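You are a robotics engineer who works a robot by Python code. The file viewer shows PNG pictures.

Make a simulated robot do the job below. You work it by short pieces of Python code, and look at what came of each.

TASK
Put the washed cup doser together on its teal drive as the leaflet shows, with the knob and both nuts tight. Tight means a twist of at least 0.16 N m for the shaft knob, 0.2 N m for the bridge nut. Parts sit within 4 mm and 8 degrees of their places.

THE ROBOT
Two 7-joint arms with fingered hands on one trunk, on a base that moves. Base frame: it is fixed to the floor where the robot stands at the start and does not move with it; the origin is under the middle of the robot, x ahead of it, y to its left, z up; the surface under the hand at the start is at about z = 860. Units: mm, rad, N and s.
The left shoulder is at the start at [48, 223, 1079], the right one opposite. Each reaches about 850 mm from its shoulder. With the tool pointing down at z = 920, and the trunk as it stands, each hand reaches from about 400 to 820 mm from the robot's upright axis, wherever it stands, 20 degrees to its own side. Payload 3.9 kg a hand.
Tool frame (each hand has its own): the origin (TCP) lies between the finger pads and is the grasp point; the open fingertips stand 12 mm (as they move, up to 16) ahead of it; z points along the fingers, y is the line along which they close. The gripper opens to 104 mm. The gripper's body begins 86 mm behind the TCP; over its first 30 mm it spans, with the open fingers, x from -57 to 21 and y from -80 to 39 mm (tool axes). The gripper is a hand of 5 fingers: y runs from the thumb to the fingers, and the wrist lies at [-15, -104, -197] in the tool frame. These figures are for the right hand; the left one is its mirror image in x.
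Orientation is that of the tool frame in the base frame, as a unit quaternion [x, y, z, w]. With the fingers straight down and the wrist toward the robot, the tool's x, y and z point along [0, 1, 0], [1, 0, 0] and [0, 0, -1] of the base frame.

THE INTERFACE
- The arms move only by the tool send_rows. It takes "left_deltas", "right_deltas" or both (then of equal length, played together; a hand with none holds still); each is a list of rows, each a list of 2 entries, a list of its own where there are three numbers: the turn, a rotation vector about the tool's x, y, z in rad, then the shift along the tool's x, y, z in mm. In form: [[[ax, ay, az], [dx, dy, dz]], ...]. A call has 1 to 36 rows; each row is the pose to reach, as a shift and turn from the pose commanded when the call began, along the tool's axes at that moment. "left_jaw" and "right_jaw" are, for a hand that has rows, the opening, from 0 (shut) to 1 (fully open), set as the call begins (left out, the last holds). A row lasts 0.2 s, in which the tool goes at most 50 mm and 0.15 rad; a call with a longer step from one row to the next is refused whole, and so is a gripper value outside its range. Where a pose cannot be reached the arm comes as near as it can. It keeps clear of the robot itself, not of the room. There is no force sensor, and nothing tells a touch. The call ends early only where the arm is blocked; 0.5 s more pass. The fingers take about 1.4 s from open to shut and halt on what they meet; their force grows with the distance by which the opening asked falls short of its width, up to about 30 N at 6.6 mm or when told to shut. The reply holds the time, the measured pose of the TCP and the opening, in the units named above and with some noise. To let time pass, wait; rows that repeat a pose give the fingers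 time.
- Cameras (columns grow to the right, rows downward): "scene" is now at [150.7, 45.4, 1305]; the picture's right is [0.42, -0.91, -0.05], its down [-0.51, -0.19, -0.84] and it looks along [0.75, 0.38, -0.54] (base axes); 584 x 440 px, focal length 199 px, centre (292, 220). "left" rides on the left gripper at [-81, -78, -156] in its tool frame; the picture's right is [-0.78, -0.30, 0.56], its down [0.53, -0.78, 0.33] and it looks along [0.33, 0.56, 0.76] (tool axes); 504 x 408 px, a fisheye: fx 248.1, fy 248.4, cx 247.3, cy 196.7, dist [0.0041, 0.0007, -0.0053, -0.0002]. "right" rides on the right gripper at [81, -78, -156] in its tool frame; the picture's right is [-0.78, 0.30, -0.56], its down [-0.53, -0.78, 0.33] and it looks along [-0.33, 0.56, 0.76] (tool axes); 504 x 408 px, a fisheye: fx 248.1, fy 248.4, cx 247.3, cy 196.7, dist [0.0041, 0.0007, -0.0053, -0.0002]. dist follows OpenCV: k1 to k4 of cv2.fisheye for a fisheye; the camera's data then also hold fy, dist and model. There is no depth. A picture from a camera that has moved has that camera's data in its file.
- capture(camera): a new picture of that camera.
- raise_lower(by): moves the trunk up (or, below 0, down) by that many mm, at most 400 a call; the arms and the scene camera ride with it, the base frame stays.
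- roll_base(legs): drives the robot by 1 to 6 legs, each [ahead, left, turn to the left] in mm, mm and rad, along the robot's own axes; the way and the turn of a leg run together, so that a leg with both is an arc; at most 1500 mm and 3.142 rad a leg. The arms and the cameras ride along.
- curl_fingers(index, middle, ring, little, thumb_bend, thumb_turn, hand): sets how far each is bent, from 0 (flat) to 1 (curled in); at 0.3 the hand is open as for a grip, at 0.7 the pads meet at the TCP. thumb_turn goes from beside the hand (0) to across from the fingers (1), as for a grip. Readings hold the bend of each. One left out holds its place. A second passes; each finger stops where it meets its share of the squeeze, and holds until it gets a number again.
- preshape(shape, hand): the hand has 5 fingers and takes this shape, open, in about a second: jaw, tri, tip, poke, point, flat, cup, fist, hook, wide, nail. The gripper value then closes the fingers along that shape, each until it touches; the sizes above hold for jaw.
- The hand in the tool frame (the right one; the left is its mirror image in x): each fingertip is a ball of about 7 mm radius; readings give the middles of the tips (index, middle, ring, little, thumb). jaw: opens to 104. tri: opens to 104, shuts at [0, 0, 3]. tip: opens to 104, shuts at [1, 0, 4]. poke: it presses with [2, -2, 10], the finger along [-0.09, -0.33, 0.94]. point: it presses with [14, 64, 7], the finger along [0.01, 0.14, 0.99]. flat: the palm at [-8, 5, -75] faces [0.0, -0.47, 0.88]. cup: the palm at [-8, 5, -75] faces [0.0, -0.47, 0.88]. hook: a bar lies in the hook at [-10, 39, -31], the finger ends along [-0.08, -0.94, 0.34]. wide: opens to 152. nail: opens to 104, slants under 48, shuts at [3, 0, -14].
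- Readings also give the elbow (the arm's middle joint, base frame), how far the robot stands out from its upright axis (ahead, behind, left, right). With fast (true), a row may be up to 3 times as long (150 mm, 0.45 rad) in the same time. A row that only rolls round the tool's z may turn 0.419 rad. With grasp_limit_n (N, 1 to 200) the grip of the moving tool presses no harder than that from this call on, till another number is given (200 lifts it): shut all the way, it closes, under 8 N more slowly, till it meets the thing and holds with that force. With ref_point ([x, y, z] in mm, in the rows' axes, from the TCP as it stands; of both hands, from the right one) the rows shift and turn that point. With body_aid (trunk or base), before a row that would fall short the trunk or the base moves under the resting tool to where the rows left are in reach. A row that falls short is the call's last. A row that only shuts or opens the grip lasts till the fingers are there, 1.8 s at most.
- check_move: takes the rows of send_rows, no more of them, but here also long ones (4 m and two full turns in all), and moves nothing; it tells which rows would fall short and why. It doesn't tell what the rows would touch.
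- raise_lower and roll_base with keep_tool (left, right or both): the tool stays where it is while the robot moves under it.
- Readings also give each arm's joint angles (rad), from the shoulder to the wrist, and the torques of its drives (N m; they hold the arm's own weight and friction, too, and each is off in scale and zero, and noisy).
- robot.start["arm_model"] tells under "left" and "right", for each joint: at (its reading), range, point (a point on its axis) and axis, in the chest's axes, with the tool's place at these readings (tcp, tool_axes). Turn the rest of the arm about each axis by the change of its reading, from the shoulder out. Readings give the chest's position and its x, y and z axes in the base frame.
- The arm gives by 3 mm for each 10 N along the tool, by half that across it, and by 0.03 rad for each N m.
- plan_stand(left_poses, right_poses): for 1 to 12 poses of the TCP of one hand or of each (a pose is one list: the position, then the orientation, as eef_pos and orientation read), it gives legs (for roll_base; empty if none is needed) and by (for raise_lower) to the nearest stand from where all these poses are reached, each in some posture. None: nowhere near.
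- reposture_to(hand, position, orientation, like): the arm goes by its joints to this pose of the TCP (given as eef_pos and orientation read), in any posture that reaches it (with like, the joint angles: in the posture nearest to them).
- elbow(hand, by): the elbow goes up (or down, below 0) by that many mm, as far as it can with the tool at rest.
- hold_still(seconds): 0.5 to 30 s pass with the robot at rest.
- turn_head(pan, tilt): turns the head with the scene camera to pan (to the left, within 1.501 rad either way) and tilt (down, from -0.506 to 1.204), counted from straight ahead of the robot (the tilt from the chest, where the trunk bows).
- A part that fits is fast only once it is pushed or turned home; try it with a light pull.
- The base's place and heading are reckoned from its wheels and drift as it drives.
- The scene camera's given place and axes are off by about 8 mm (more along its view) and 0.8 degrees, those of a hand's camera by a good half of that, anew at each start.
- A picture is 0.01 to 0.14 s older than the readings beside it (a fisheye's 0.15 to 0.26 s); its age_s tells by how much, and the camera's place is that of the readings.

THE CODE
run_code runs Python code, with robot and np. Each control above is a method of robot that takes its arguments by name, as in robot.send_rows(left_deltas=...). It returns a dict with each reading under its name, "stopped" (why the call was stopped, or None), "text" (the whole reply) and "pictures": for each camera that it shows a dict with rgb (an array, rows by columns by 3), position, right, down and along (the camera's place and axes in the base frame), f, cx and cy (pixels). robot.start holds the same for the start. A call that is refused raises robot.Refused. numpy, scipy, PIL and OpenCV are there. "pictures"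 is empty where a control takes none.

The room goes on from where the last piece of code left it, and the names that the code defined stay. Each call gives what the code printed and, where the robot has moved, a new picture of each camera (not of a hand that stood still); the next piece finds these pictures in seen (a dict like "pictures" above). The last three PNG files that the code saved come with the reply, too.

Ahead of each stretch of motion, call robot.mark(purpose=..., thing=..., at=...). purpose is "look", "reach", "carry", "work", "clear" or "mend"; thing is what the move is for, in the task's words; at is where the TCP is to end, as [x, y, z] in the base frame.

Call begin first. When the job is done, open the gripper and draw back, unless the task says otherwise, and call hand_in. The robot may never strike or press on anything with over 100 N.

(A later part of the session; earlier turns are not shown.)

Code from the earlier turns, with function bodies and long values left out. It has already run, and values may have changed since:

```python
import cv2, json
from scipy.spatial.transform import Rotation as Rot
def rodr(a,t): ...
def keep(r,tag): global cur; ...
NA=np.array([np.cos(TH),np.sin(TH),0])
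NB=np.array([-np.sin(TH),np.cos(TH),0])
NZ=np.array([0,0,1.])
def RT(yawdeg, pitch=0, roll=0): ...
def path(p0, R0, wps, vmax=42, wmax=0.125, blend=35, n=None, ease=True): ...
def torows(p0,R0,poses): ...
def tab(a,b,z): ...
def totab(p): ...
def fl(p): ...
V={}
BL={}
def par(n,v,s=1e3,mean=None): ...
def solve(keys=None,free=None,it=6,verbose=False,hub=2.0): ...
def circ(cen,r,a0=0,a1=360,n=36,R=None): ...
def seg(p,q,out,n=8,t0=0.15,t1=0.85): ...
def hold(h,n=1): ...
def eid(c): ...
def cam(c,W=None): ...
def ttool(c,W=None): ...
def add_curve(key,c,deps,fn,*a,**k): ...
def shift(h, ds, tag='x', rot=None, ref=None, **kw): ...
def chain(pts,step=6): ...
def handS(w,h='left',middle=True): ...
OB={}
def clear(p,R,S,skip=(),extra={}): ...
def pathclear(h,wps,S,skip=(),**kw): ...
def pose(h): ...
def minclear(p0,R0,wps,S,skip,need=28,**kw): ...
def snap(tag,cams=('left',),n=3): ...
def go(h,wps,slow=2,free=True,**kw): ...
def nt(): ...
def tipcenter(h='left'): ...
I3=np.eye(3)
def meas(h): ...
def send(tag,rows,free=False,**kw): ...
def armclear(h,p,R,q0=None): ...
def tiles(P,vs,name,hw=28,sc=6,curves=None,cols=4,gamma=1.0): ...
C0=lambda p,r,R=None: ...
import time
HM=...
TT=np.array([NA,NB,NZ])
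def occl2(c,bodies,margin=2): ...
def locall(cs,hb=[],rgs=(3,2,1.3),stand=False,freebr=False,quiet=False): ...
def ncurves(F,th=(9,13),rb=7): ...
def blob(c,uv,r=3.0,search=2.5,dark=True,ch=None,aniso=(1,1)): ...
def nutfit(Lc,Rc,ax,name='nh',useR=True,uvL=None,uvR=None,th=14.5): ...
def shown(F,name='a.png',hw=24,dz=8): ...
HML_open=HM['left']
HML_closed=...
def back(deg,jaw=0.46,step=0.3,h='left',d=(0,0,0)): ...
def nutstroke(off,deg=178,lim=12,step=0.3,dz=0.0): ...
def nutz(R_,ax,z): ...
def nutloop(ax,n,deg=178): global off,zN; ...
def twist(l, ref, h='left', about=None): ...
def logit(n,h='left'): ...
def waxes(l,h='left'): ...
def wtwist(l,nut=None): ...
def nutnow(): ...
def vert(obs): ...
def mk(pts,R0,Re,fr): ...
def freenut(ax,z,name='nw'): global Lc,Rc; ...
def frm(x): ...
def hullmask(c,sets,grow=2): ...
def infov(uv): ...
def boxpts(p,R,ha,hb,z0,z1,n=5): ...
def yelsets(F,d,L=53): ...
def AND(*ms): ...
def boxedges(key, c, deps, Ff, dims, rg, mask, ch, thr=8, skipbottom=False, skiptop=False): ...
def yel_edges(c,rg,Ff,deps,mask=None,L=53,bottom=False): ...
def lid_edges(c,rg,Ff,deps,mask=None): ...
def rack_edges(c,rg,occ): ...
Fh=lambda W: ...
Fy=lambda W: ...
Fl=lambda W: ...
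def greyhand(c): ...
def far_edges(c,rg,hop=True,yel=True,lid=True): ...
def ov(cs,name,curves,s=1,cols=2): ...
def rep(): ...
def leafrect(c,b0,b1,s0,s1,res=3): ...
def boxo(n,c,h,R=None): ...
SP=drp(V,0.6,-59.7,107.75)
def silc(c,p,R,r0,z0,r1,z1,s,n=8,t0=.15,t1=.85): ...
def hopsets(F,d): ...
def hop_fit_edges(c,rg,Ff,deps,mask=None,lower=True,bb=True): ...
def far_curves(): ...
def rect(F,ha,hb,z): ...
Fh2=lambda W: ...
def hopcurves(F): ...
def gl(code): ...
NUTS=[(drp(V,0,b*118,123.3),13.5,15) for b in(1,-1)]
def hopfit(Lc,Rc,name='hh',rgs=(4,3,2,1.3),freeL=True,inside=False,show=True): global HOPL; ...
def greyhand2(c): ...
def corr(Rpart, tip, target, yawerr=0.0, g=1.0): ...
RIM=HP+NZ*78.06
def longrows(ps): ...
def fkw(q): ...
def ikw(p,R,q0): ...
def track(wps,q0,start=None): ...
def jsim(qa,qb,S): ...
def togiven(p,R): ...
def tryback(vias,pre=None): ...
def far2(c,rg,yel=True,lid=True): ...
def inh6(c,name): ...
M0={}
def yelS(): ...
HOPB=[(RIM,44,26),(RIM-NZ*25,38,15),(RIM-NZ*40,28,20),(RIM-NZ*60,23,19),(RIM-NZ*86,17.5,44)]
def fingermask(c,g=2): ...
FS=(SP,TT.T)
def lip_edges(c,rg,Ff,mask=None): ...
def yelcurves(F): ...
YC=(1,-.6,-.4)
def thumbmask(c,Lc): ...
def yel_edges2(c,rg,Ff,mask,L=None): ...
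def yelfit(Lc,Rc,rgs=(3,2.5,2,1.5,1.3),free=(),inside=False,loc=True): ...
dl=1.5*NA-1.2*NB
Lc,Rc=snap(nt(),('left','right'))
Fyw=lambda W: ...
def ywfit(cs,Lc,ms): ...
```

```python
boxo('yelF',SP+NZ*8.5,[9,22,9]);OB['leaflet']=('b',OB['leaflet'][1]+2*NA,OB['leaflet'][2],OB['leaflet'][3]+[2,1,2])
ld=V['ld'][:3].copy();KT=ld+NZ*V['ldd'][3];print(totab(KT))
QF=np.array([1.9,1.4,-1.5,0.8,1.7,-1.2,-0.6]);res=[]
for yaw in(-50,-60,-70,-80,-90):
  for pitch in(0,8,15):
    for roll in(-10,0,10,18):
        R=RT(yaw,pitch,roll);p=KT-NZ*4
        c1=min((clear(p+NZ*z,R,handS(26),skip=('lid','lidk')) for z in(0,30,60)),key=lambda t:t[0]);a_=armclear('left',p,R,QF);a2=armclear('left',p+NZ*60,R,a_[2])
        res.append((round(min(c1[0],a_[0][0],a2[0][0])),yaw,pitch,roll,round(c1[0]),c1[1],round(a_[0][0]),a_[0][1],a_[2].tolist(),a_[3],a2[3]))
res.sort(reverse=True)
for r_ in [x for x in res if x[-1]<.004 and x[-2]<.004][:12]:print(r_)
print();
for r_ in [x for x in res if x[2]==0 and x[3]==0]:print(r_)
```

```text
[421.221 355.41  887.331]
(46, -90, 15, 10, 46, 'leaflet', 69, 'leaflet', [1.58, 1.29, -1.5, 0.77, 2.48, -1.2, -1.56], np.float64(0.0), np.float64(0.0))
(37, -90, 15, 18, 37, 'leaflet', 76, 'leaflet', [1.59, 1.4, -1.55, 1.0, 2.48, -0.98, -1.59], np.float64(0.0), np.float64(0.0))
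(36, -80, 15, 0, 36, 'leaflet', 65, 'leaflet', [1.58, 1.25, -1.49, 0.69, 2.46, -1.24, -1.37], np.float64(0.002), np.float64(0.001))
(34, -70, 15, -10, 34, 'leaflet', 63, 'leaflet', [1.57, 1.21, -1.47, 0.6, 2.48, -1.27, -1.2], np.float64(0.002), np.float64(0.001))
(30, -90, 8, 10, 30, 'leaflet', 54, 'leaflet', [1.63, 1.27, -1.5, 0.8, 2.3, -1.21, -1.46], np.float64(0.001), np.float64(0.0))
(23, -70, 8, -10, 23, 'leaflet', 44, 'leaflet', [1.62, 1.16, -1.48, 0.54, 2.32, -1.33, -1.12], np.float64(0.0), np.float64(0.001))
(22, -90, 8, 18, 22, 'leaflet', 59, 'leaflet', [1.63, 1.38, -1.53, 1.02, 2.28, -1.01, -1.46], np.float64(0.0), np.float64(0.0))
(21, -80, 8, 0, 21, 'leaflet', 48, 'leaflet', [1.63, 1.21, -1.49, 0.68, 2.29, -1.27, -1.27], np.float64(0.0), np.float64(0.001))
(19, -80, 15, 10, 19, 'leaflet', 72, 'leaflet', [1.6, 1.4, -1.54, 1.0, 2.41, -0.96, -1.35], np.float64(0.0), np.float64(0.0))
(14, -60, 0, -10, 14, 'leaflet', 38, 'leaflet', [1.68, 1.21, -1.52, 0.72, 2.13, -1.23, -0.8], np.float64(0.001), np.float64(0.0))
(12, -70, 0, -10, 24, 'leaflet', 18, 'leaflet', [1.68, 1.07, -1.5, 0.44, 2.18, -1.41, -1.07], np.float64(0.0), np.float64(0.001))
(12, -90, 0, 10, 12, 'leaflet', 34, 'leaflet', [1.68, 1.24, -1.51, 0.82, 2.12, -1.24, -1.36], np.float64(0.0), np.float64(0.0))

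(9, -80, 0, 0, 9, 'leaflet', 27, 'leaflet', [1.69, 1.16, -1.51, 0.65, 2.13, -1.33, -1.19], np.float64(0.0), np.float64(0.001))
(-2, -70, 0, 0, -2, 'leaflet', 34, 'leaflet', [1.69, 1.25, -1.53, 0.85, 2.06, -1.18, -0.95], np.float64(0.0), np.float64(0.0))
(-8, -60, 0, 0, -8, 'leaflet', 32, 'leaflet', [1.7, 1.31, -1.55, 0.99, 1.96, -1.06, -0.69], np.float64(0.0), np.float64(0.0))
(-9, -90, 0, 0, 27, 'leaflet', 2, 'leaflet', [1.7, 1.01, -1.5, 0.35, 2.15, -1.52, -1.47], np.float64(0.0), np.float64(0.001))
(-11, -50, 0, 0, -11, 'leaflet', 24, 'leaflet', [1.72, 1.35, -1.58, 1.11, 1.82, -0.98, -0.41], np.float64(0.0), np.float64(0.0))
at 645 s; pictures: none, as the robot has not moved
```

```python
res=[]
for yaw in(-85,-92,-100,-108,-116):
  for pitch in(0,4,8,12):
    for roll in(4,8,12,16,20,25):
        R=RT(yaw,pitch,roll);p=KT-NZ*4
        c1=min((clear(p+NZ*z,R,handS(26),skip=('lid','lidk')) for z in(0,45)),key=lambda t:t[0])
        if c1[0]<20:continue
        a_=armclear('left',p,R,QF);a2=armclear('left',p+NZ*45,R,a_[2])
        res.append((round(min(c1[0],a_[0][0],a2[0][0])),yaw,pitch,roll,round(c1[0]),c1[1],round(a_[0][0]),a_[0][1],a_[2].tolist(),float(a_[3]),float(a2[3])))
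res.sort(reverse=True)
for pt_ in(0,4,8,12):
    for r_ in [x for x in res if x[-1]<.004 and x[-2]<.004 and x[2]==pt_][:4]:print(r_)
```

```text
(39, -108, 0, 25, 39, 'leafsup', 50, 'leaflet', [1.65, 1.32, -1.51, 0.94, 2.23, -1.17, -1.79], 0.0, 0.0)
(39, -116, 0, 25, 39, 'leafsup', 48, 'leaflet', [1.64, 1.25, -1.49, 0.78, 2.28, -1.32, -1.96], 0.0, 0.0)
(37, -108, 0, 20, 45, 'leafsup', 42, 'leaflet', [1.66, 1.25, -1.5, 0.81, 2.21, -1.29, -1.76], 0.0, 0.0)
(35, -100, 0, 20, 35, 'leaflet', 43, 'leaflet', [1.66, 1.31, -1.51, 0.95, 2.16, -1.16, -1.58], 0.0, 0.0)
(46, -108, 4, 20, 47, 'leafsup', 50, 'leaflet', [1.64, 1.25, -1.49, 0.76, 2.3, -1.31, -1.81], 0.001, 0.0)
(45, -100, 4, 20, 45, 'leaflet', 53, 'leaflet', [1.64, 1.32, -1.51, 0.92, 2.26, -1.15, -1.64], 0.0, 0.0)
(43, -100, 4, 16, 46, 'leaflet', 48, 'leaflet', [1.64, 1.26, -1.5, 0.8, 2.25, -1.25, -1.63], 0.0, 0.0)
(43, -116, 4, 25, 43, 'leafsup', 54, 'leaflet', [1.62, 1.24, -1.49, 0.71, 2.36, -1.36, -2.01], 0.0, 0.0)
(53, -100, 8, 16, 55, 'leafsup', 56, 'leaflet', [1.62, 1.26, -1.49, 0.77, 2.35, -1.26, -1.68], 0.0, 0.0)
(50, -100, 8, 20, 50, 'leafsup', 63, 'leaflet', [1.61, 1.33, -1.51, 0.89, 2.36, -1.15, -1.69], 0.0, 0.0)
(50, -108, 8, 20, 50, 'leafsup', 56, 'leaflet', [1.61, 1.24, -1.49, 0.7, 2.39, -1.33, -1.86], 0.0, 0.0)
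(47, -116, 8, 25, 47, 'leafsup', 57, 'leaflet', [1.6, 1.21, -1.49, 0.63, 2.44, -1.4, -2.05], 0.001, 0.0)
(57, -100, 12, 16, 57, 'leafsup', 64, 'leaflet', [1.59, 1.26, -1.49, 0.73, 2.45, -1.27, -1.73], 0.001, 0.0)
(53, -108, 12, 20, 53, 'leafsup', 60, 'leaflet', [1.59, 1.22, -1.48, 0.63, 2.48, -1.37, -1.91], 0.0, 0.0)
(52, -92, 12, 8, 52, 'leaflet', 56, 'leaflet', [1.6, 1.22, -1.48, 0.66, 2.4, -1.31, -1.56], 0.0, 0.0)
(52, -100, 12, 20, 52, 'leafsup', 70, 'leaflet', [1.59, 1.33, -1.52, 0.85, 2.47, -1.16, -1.75], 0.001, 0.0)
at 645 s; pictures: none, as the robot has not moved
```

```python
RL=RT(-100,4,14);GL=KT-NZ*4
print('at grip',clear(GL,RL,handS(26),skip=('lidk',)),clear(GL,RL,handS(26),skip=('lid','lidk')))
p0,R0=pose('left')
def armalong(w,q0=None,start=None):
    p0,R0=pose('left') if start is None else start;q=np.array(cur['left_joint angles']) if q0 is None else q0;o=[]
    for p,R in path(p0,R0,w):
        a_=armclear('left',p,R,q);q=a_[2];o.append('%.0f%s'%(a_[0][0],'!' if a_[3]>.005 else ''))
    print('arm',' '.join(o),q);return q
w=[(p0+NZ*95-NB*8,R0),(tab(5,60,1150),RT(-15,0,-5)),(tab(50,300,1125),RT(-35)),(tab(150,510,1075),RT(-50,2,5)),(tab(320,535,1010),RT(-75,4,10)),(tab(415,450,955),RT(-98,4,14)),(GL+NZ*48+NB*8,RL),(GL+NZ*22,RL)]
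pathclear('left',w,handS(26));print(minclear(p0,R0,w,handS(26),('bridge','yelF')));qe=armalong(w)
ps=path(p0,R0,w);print(len(ps));print(robot.check_move(left_deltas=torows(p0,R0,ps+[(GL,RL)]))['text'].split('\n')[0][:300])
```

```text
at grip (np.float64(3.081609583034947), 'lid') (np.float64(56.38966700316574), 'leafsup')
clear 8yelF 31 63 47 35 35 35 36 54 86 122 157 139 120 100 85 82 74 61 57 62 73 77 79 63 54 36 21 12lidk
(np.float64(33.76603687103694), 'hF', 29)
arm 114 145 167 180 192 203 210 198 195 200 211 219 227 232 238 246 251 241 218 202 193 185 166 127 91 76 54 41 39 [ 2.06  1.19 -2.17  0.74  2.59 -1.25 -1.7 ]
29
every row is in reach
at 645 s; pictures: scene
```

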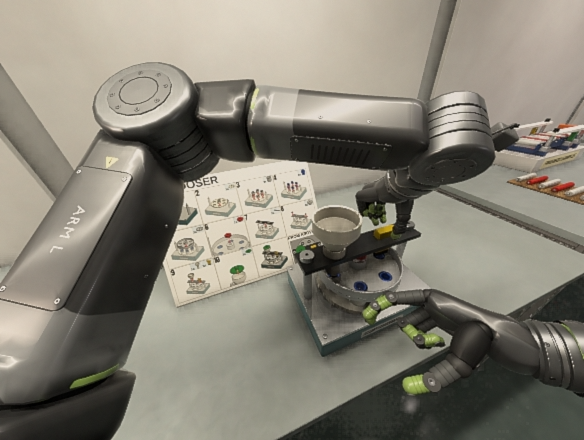

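```python
robot.mark(purpose='reach',thing='green lid',at=fl(GL))
w1=w[:6];pathclear('left',w1,handS(26))
r=go('left',w1,left_jaw=0.39,slow=1)
time.sleep(.6);L0,Sc=snap(nt(),('left','scene'))
q=np.array(cur['left_joint angles']);p,R,pts=fkw(q);print(q,totab(pts[3]).round(),totab(pts[5]).round(),cur['left_elbow'],clear(np.zeros(3),I3,np.array(chain([(*pts[1],60),(*pts[3],55),(*pts[5],45)],25))))
qe=armalong(w[6:]+[(GL,RL)])
for rg in(4,3,2,1.3):
    ks=far_edges(L0,rg,hop=False,yel=False);sd=solve(keys=ks,free=[eid(L0)],it=3)
print(V[eid(L0)].round(3),len(ks));ov([L0],'o1.png',far_curves()[9:],2,1)
```

```text
clear 8yelF 30 61 50 35 35 35 36 48 76 111 148 146 128 109 91 83 80 67 58 58 66 75 78 75 64 59
left tab [413.  449.5 953.1] yaw -98.0 err [-2.  -0.5 -1.9] rot [-0.003  0.008 -0.001] gap 40.3 t 651.5
[ 1.885  1.344 -1.545  0.688  2.161 -1.52  -1.63 ] [  97.  583. 1097.] [ 396.  570. 1143.] [443.1, 822.4, 1097.6] (np.float64(82.92073511127546), 'wall')
arm 78 68 46 45 46 [ 1.67  1.23 -1.56  0.76  2.29 -1.28 -1.63]
[ 0.    -0.    -0.001  2.7   -0.468  0.522] 10
at 652 s; pictures: scene, left, o1.png
```

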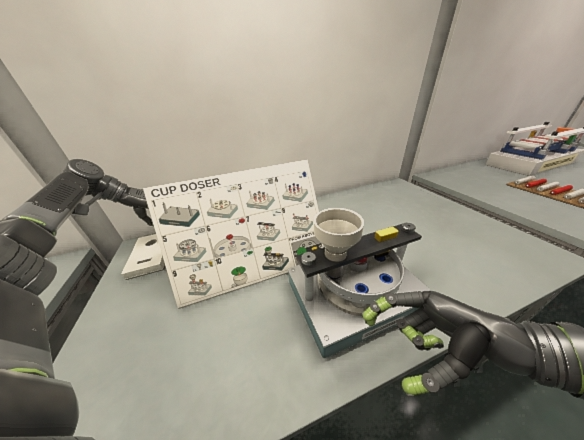

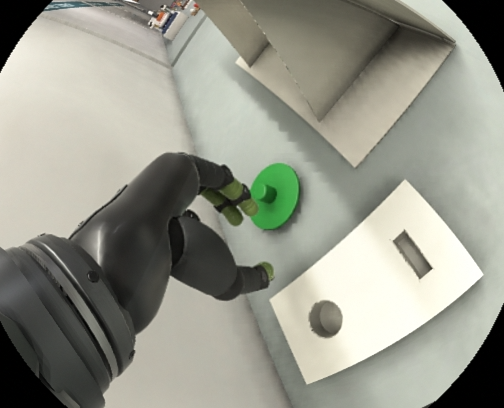

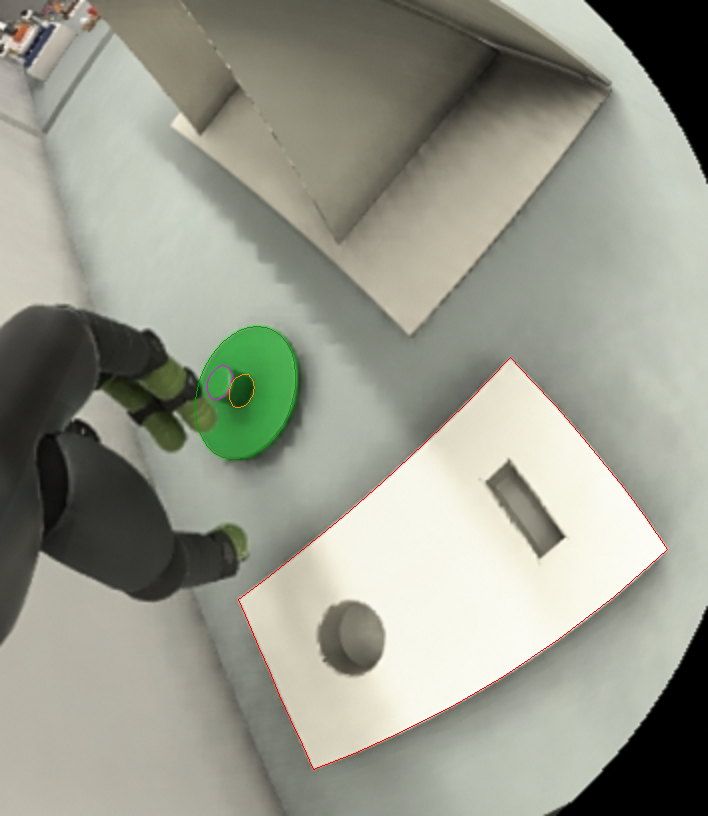

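```python
r=go('left',[(GL+NZ*42+NB*10,RL),(GL+NZ*22,RL)],vmax=35)
time.sleep(.6);L1,Sc=snap(nt(),('left','scene'))
def armnow():
    q=np.array(cur['left_joint angles']);p,R,pts=fkw(q);print(q,clear(np.zeros(3),I3,np.array(chain([(*pts[1],60),(*pts[3],55),(*pts[5],45)],25))))
armnow()
def lidloc(c,free=()):
    for rg in(4,3,2,1.3):
        with np.errstate(all='ignore'):ks=rack_edges(c,rg,AND(greyhand(c),HML_open))+lid_edges(c,rg,Fl,['ld'],AND(thumbmask(c,c),padmask(c)))
        sd=solve(keys=ks,free=[eid(c)]+list(free),it=3)
    pt,Rt=ttool(c);print(V[eid(c)].round(3),len(ks),'knobtop-tool',(TT@(KT-pt)).round(2),'true-cmd',(TT@(pt-pose('left')[0])).round(2));return pt,Rt
def padmask(c):
    im=np.asarray(c['rgb'],np.float32);g=im.max(2);gr=(im[...,1]-im[...,2]>15)&(im[...,1]>=im[...,0])&(im[...,0]>.66*im[...,1]);dk=(g<70)&(im[...,1]-im[...,0]<14)
    m=cv2.dilate(cv2.morphologyEx((gr|dk).astype(np.uint8),cv2.MORPH_OPEN,np.ones((4,4),np.uint8)),np.ones((5,5),np.uint8))==0
    return lambda uv:m[np.clip(uv[:,1].round().astype(int),0,m.shape[0]-1),np.clip(uv[:,0].round().astype(int),0,m.shape[1]-1)]
pt,Rt=lidloc(L1);tiles(ld,[L1],'o1.png',hw=70,sc=5,curves=far_curves()[9:],cols=1)
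```

```text
left tab [420.4 355.5 905.7] yaw -99.6 err [-0.8  0.   0.4] rot [-0.006  0.002  0.006] gap 40.3 t 653.2
[ 1.784  1.244 -1.634  0.787  2.281 -1.299 -1.585] (np.float64(43.38792000756983), 'leaflet')
[-0.001 -0.     0.001  0.601  0.619  0.505] 7 knobtop-tool [  0.63   0.93 -18.23] true-cmd [-0.43 -0.94  0.14]
at 653 s; pictures: scene, left, o1.png
```

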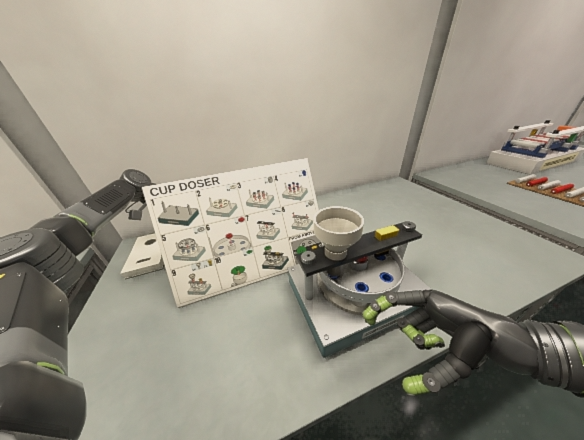

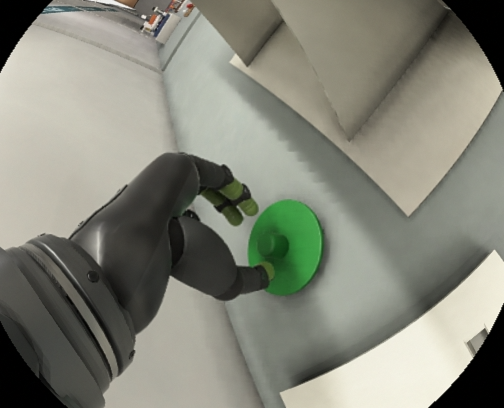

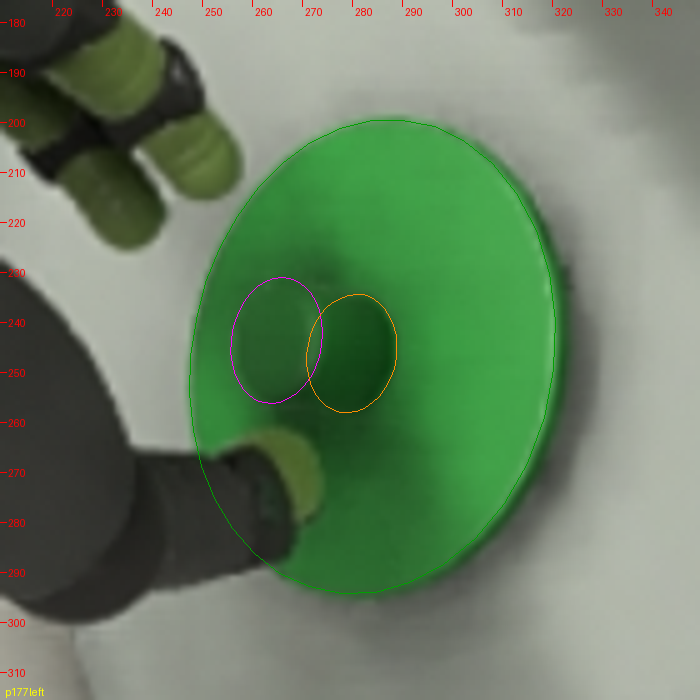

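```python
GL=KT-NZ*7-RL@[0,0.3,3.6]
tp=np.array([[-9,15.3,4],[9,15.3,4],[0,-17,3]]);print((((GL+tp@RL.T)-KT)@TT.T).round(1))
p,R=pose('left')
r=go('left',[(p+(GL-pt)-0.3*(p-pt),R)],vmax=14,slow=1)
time.sleep(.6);L2,Sc=snap(nt(),('left','scene'));armnow();pt,Rt=lidloc(L2)
print('off',(TT@(GL-pt)).round(2));print((((pt+np.array(cur['left_fingertips'])[[0,1,4]]@Rt.T)-KT)@TT.T).round(1))
```

```text
[[-11.1 -13.4  -8.5]
 [  6.1 -16.1  -4.2]
 [  2.9  17.1  -7.6]]
left tab [419.5 356.  884.8] yaw -99.6 err [-1.2 -0.7  1.1] rot [-0.004 -0.001  0.005] gap 40.7 t 654.1
[ 1.724  1.246 -1.621  0.785  2.309 -1.264 -1.618] (np.float64(46.806130603283435), 'leaflet')
[ 0.001  0.     0.001  1.377  0.094 -1.1  ] 6 knobtop-tool [0.78 0.41 3.04] true-cmd [-0.01 -1.58  0.32]
off [ 0.01  1.1  -0.49]
[[-13.3 -26.   -6.6]
 [  4.2 -29.3  -2.3]
 [  4.1  26.2  -7.6]]
at 654 s; pictures: scene, left
```

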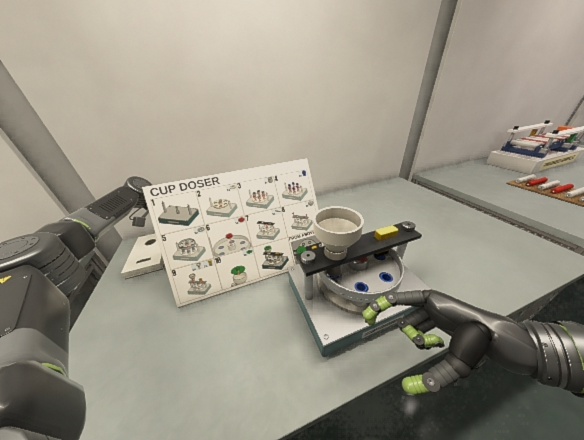

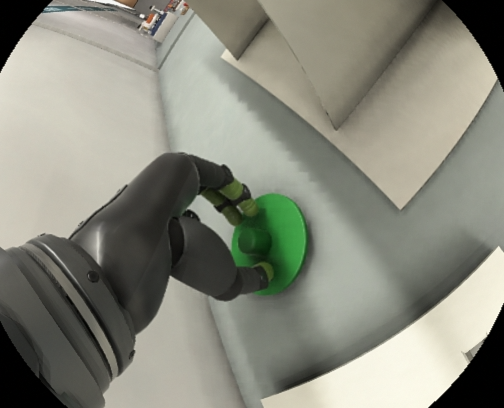

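```python
r=shift('left',[-NZ*2.3+NB*0.8]*4,left_jaw=0.0,grasp_limit_n=12)
print(np.array(cur['left_fingertips'])[[0,1,4]].ravel(),tipcenter())
if cur['left_finger_gap']>19:r=send('x',hold('left'),left_jaw=0.0)
ptg,Rtg=meas('left')
robot.mark(purpose='carry',thing='green lid',at=fl(RIM+NZ*22))
r=shift('left',[NZ*z+NB*b for z,b in((4,0),(12,0),(26,1),(42,5),(55,10),(60,12))],free=True)
time.sleep(.6);L3,Sc=snap(nt(),('left','scene'));armnow()
print(np.array(cur['left_fingertips'])[[0,1,4]].ravel(),tipcenter())
M0['lh']=Rt.T@TT.T;par('lh',np.r_[Rt.T@(ld-(pt-NZ*2.3+NB*.8)),0,0,0],[2,2,2,.08,.08,.08])
Fi=inh6(L3,'lh')
def lidcurves(F):
    p,R=F;l=V['ldd'];z=R[:,2];return [C0(p,l[0],R),C0(p+z*l[3],l[2],R),C0(p-z*l[1],l[0],R)]
for rg in(5,4,3,2,1.3):
    with np.errstate(all='ignore'):ks=lid_edges(L3,rg,Fi,['lh'],AND(thumbmask(L3,L3),padmask(L3)))
    sd=solve(keys=ks,free=['lh'],it=3)
print(V['lh'][:3].round(2),np.degrees(V['lh'][3:]).round(1),'tilt',np.degrees((TT@Fi(V)[1][:,2])[:2]).round(1),np.degrees(sd['lh'][3:]).round(1))
tiles(Fi(V)[0],[L3],'o1.png',hw=70,sc=5,curves=lidcurves(Fi(V)),cols=1)
```

```text
left tab [421.4 358.1 885. ] yaw -100.1 err [1.  0.8 3.3] rot [ 0.001 -0.002 -0.004] gap 19.6 t 655.5
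[ -8.8  17.1   3.9   8.2  19.8   3.5   2.9 -18.    2.5] (array([2.418, 1.339]), np.float64(19.345214905636407))
left tab [421.5 358.5 884.9] yaw -100.0 err [1.  1.1 3.2] rot [-0.001 -0.003 -0.003] gap 13.8 t 656.3
left tab [420.8 370.  940.6] yaw -100.0 err [ 0.3  0.6 -1.1] rot [-0.     0.001 -0.003] gap 14.6 t 658.0
[ 1.843  1.241 -1.571  0.74   2.203 -1.405 -1.566] (np.float64(49.836278834237426), 'leaflet')
[ -9.   16.6   3.4   9.1  17.4   4.2   1.3 -11.9   3.4] (array([0.626, 3.968]), np.float64(15.881955155684667))
[-2.85  1.97 13.86] [ 0.1  0.6 -0.2] tilt [-0.5 -0. ] [1.  0.6 3.1]
at 658 s; pictures: scene, left, o1.png
```

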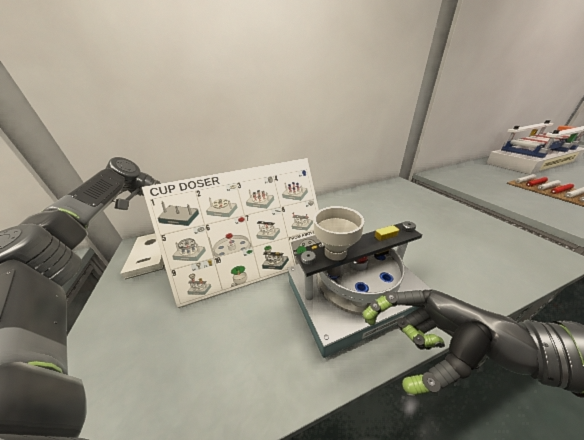

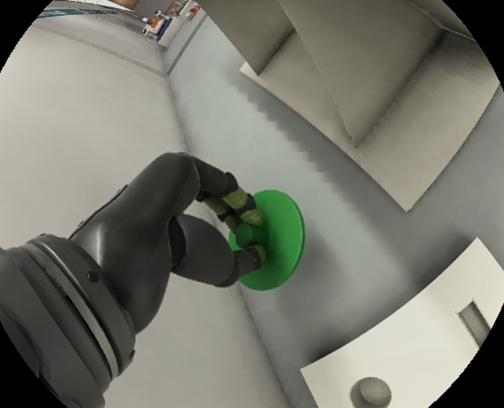

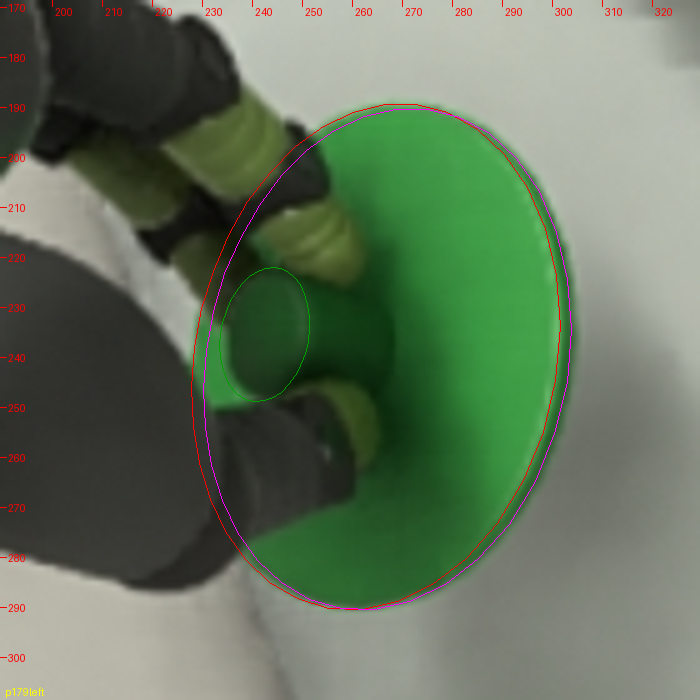

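```python
OB.pop('lid',None);OB.pop('lidk',None)
x=V['lh'];Rm=Rot.from_rotvec(x[3:]).as_matrix()@M0['lh']
SL=np.r_[handS(17),np.array([np.r_[x[:3]+Rm@[r_*np.cos(a),r_*np.sin(a),-4],5] for r_ in(15,39) for a in np.arange(0,6.28,.35)])]
Ry=lambda y:rodr(NZ,np.radians(y+100))@RL
p0,R0=pose('left');RE=Ry(-75);pe=RIM+NZ*20-RE@x[:3];print(totab(pe))
w=[(tab(415,455,965),Ry(-98)),(tab(320,535,1015),Ry(-85)),(tab(150,515,1080),Ry(-72)),(tab(45,300,1140),Ry(-72)),(tab(8,130,1160),RE),(pe+NZ*20,RE),(pe,RE)]
pathclear('left',w,SL);print(minclear(p0,R0,w,SL,()));qe=armalong(w)
ps=path(p0,R0,w);print(len(ps));print(robot.check_move(left_deltas=torows(p0,R0,ps+[(pe-NZ*20,RE)]))['text'].split('\n')[0][:300])
```

```text
[  -0.683   63.367 1133.124]
clear 58 51 55 68 77 76 72 64 61 62 70 73 78 94 114 134 139 100 65 39 35 33 23 11hF
(np.float64(33.58569696914037), 'hF', 24)
arm 65 78 94 129 166 194 201 212 229 251 261 260 262 258 241 213 179 149 127 115 114 120 120 115 [ 2.11  0.64 -1.17  2.01  1.46 -1.7   0.76]
24
every row is in reach
at 658 s; pictures: scene
```

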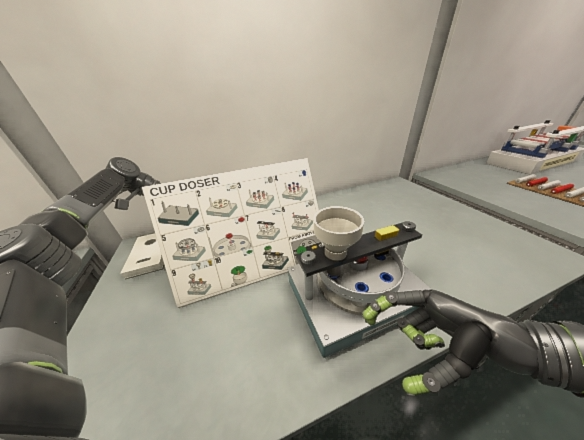

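```python
r=go('left',w)
time.sleep(.6);Lc,Rc,Sc=snap(nt(),('left','right','scene'))
print(cur['left_joint angles'],np.array(cur['left_fingertips'])[[0,1,4]].ravel())
Fi=inh6(Lc,'lh');par('hw',np.r_[RIM,0,0,0],[2,2,1,.015,.015,1e-5]);Fhw=lambda W:frm(W['hw'])
tiles(RIM+NZ*5,[Lc,Rc,Sc],'o1.png',hw=70,sc=3,curves=lidcurves(Fi(V))+hopcurves(Fhw(V))[:3],cols=3)
```

```text
left tab [  -0.7   63.  1129.4] yaw -75.1 err [-0.  -0.4 -3.7] rot [ 0.004  0.    -0.001] gap 14.6 t 664.3
[2.154, 0.653, -1.22, 2.014, 1.48, -1.663, 0.766] [ -9.   16.6   3.4   9.1  17.4   4.2   0.8 -11.8   2.2]
at 664 s; pictures: scene, left, o1.png
```

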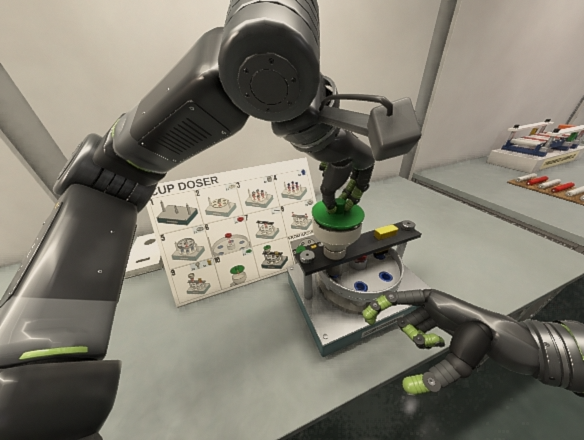

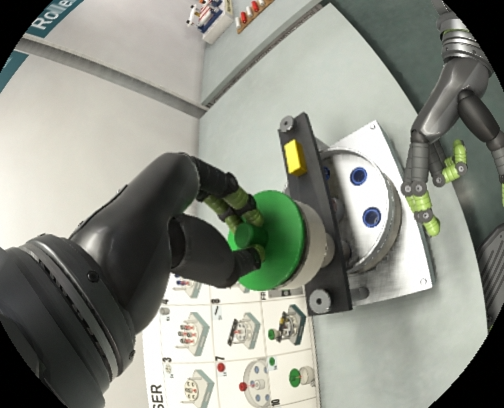

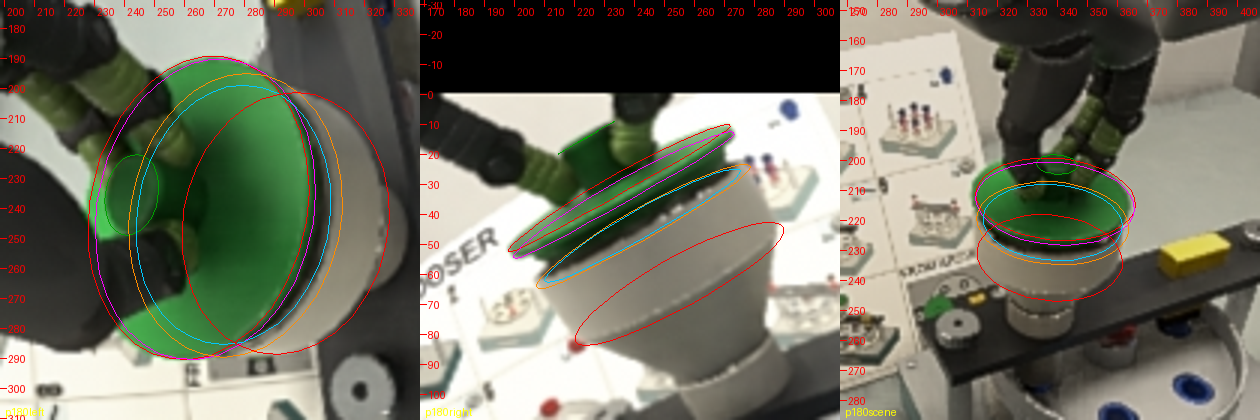

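```python
par('lip',[38,5],[2,2])
def lidfit(Lc,Rc,rgs=(3,2.5,2,1.3),Fi=None,name='lh',fithop=True):
    Fi=inh6(Lc,'lh') if Fi is None else Fi;p,R=Fi(V);HM['left']=HML_closed
    locall([Lc,Rc],hb=NUTS+HOPB+[(p,45,10),(p+NZ*20,13,20)]+[(SP+NZ*18+NB*b,10,72) for b in(-14,0,14)])
    for rg in rgs:
        ks=[]
        with np.errstate(all='ignore'):
            for c in(Lc,Rc):
                t=c['tag']+c['cam'];m=AND(thumbmask(c,Lc),padmask(c)) if c is Lc else padmask(c)
                kk=lid_edges(c,rg,Fi,[name],m)
                ks+=[k for k in kk if c is Lc or k[0] in('ln','lf')]
                if fithop:
                    p,R=Fi(V);lm=hullmask(c,[np.r_[C0(p,V['ldd'][0],R),C0(p-R[:,2]*3,V['ldd'][0],R)]],2)
                    ph,Rh=Fhw(V);v=Rh.T@(cam(c)['position']-ph);a0=np.degrees(np.arctan2(v[1],v[0]));D=['hw']
                    def ad(k,fn,pol,ne=4):
                        add_curve((k,t),c,D,fn,pol,rg,thr=6,mask=AND(infov,lm),neff=ne,sig=.4)
                        if (k,t) in BL:ks.append((k,t))
                    for s in(-1,1):
                        ad('wb%d'%s,lambda W,s=s,c=c:silc(cam(c),*Fhw(W),42.45,0,42.45,-25,s),0,3)
                        if c is Rc:ad('wc%d'%s,lambda W,s=s,c=c:silc(cam(c),*Fhw(W),20.8,-63,20.8,-77,s),0,2)
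                    if c is Lc:
                        ad('wbb',lambda W,a0=a0:circ(Fhw(W)[0]-Fhw(W)[1][:,2]*25,42.45,a0-55,a0+55,16,R=Fhw(W)[1]),0)
                        ad('wri',lambda W,a0=a0:circ(Fhw(W)[0],38.9,a0-50,a0+50,16,R=Fhw(W)[1]),1)
        sd=solve(keys=ks,free=[name]+['hw']*fithop,it=3)
    f=np.concatenate([BL[k][1](V) for k in ks]);p,R=Fi(V);ph,Rh=Fhw(V)
    print('rms %.2f'%np.sqrt(np.mean(f**2)),len(f),'rim-nominal',(TT@(ph-RIM)).round(2),'hop tilt',np.degrees((TT@Rh[:,2])[:2]).round(2),'| lid-rim',(TT@(p-ph)).round(2),'lid tilt',np.degrees((TT@R[:,2])[:2]).round(2),sd[name][:3].round(2))
    tiles(RIM+NZ*2,[Lc,Rc],'o1.png',hw=62,sc=5,curves=lidcurves(Fi(V))+hopcurves(Fhw(V))[:3],cols=2)
    return p,R,ph
par('lh',V['lh'],[1.5,1.5,1.5,.04,.04,.04])
p_,R_,ph=lidfit(Lc,Rc)
```

```text
p180 left e [-0.     0.001 -0.    -2.771 -0.112  0.834] sd [0.32 0.26 0.36] n 127 rms 0.50 true-cmd [-2.2 -0.4 -2.6]
p180 right e [ 0.001  0.001 -0.001 -0.723 -0.873 -0.446] sd [0.18 0.31 0.25] n 139 rms 0.64 true-cmd [-0.5 -0.1 -0.3]
rms 0.93 97 rim-nominal [-0.3  -0.43  0.17] hop tilt [-0.09 -0.58] | lid-rim [-1.05 -0.12 16.14] lid tilt [-2.02 -1.76] [0.18 0.21 0.39]
at 664 s; pictures: o1.png
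```

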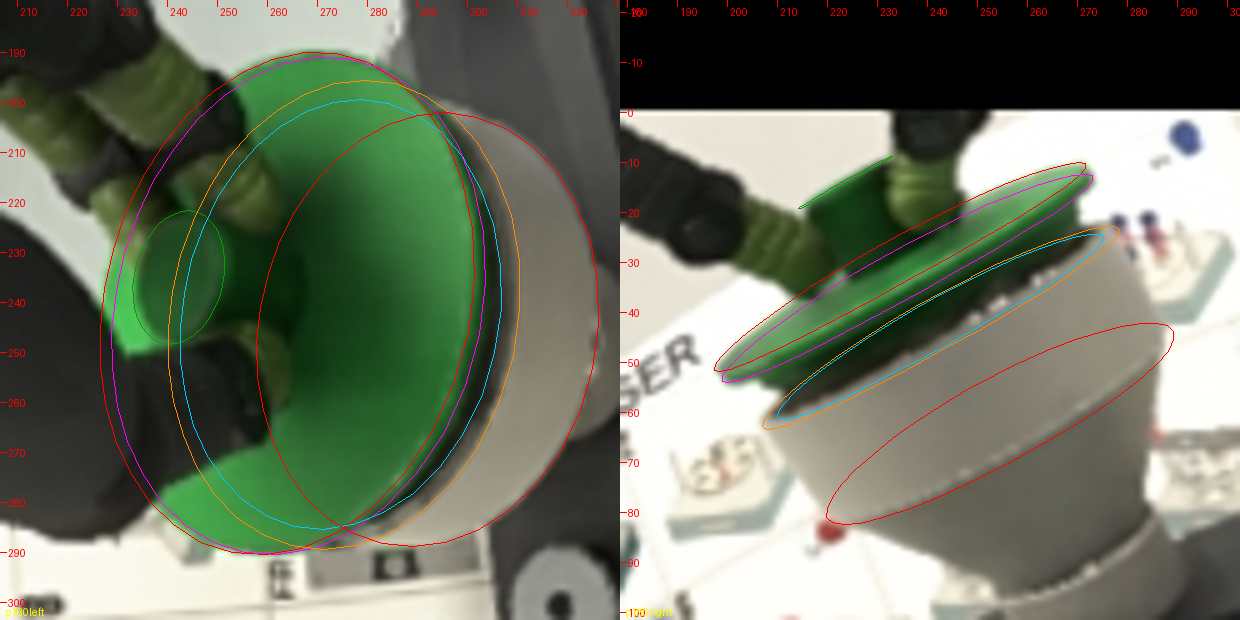

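```python
pn,Rn=corr(R_,p_,ph+NZ*7,g=0.7)
p,R=pose('left')
r=go('left',[(p+(pn-p)*[1,1,.25],Rn),(pn,Rn)],vmax=4,slow=1,free=False)
time.sleep(.6);Lc,Rc=snap(nt(),('left','right'))
p_,R_,ph=lidfit(Lc,Rc)
```

```text
left tab [  -0.2   65.1 1122.1] yaw -75.0 err [-1.   1.3 -0.8] rot [ 0.003 -0.001 -0.001] gap 14.7 t 665.5
p181 left e [-0.002  0.    -0.001 -2.291  0.341  0.408] sd [0.31 0.25 0.37] n 125 rms 0.43 true-cmd [-2.4  1.3 -1.5]
p181 right e [ 0.001  0.    -0.001 -0.826 -0.876 -0.412] sd [0.18 0.31 0.25] n 139 rms 0.62 true-cmd [-0.5 -0.1 -0.2]
rms 0.77 87 rim-nominal [ 0.37 -0.06  0.51] hop tilt [ 0.46 -0.38] | lid-rim [-0.27  1.34  7.25] lid tilt [-1.42  0.21] [0.17 0.2  0.38]
at 665 s; pictures: scene, left, o1.png
```

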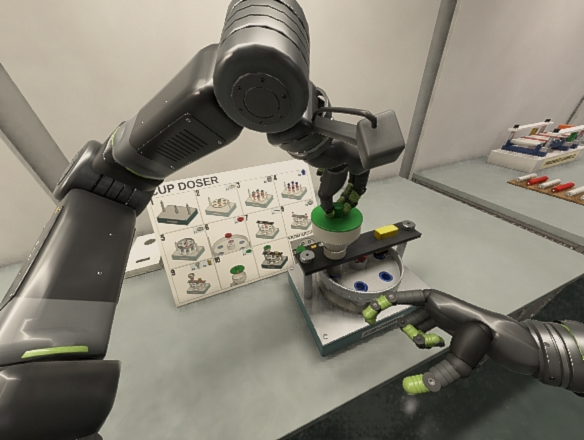

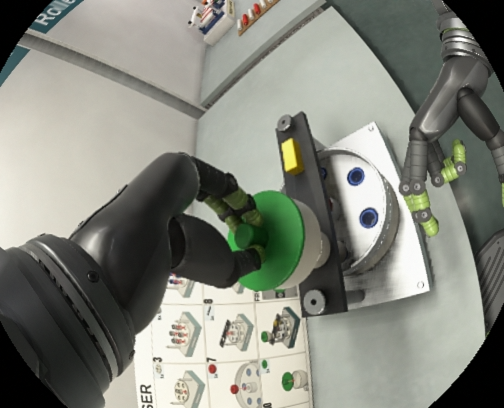

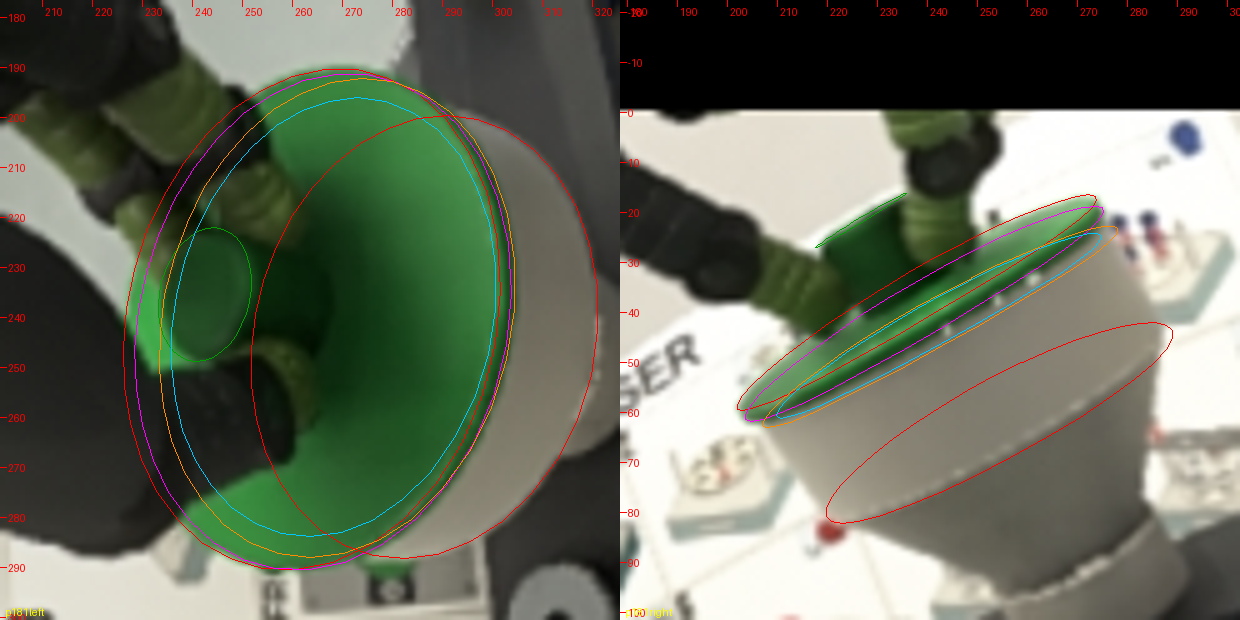

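```python
dl=0.3*NA-1.2*NB
r=shift('left',[dl-NZ*z for z in(1.5,3.5,5.5,7)])
time.sleep(.6);Lc,Rc=snap(nt(),('left','right'))
p_,R_,ph=lidfit(Lc,Rc);print(np.array(cur['left_fingertips'])[[0,1,4]].ravel())
```

```text
left tab [   0.    62.7 1119.4] yaw -74.8 err [-1.   0.1  3.4] rot [-0.001 -0.003  0.002] gap 14.3 t 666.7
p182 left e [ 0.    -0.001 -0.001 -1.56   0.264  0.141] sd [0.3  0.24 0.35] n 130 rms 0.38 true-cmd [-2.4  0.6  2.8]
p182 right e [ 0.001  0.    -0.001 -0.796 -0.964 -0.418] sd [0.19 0.3  0.25] n 140 rms 0.64 true-cmd [-0.9 -0.1 -0.3]
rms 0.59 86 rim-nominal [ 1.08 -0.59  0.61] hop tilt [ 0.24 -0.42] | lid-rim [-0.25 -0.22  4.82] lid tilt [0.37 0.43] [0.15 0.15 0.2 ]
[ -7.7  15.9   3.6   8.3  18.6   3.8   1.9 -12.    3.1]
at 667 s; pictures: scene, o1.png
```

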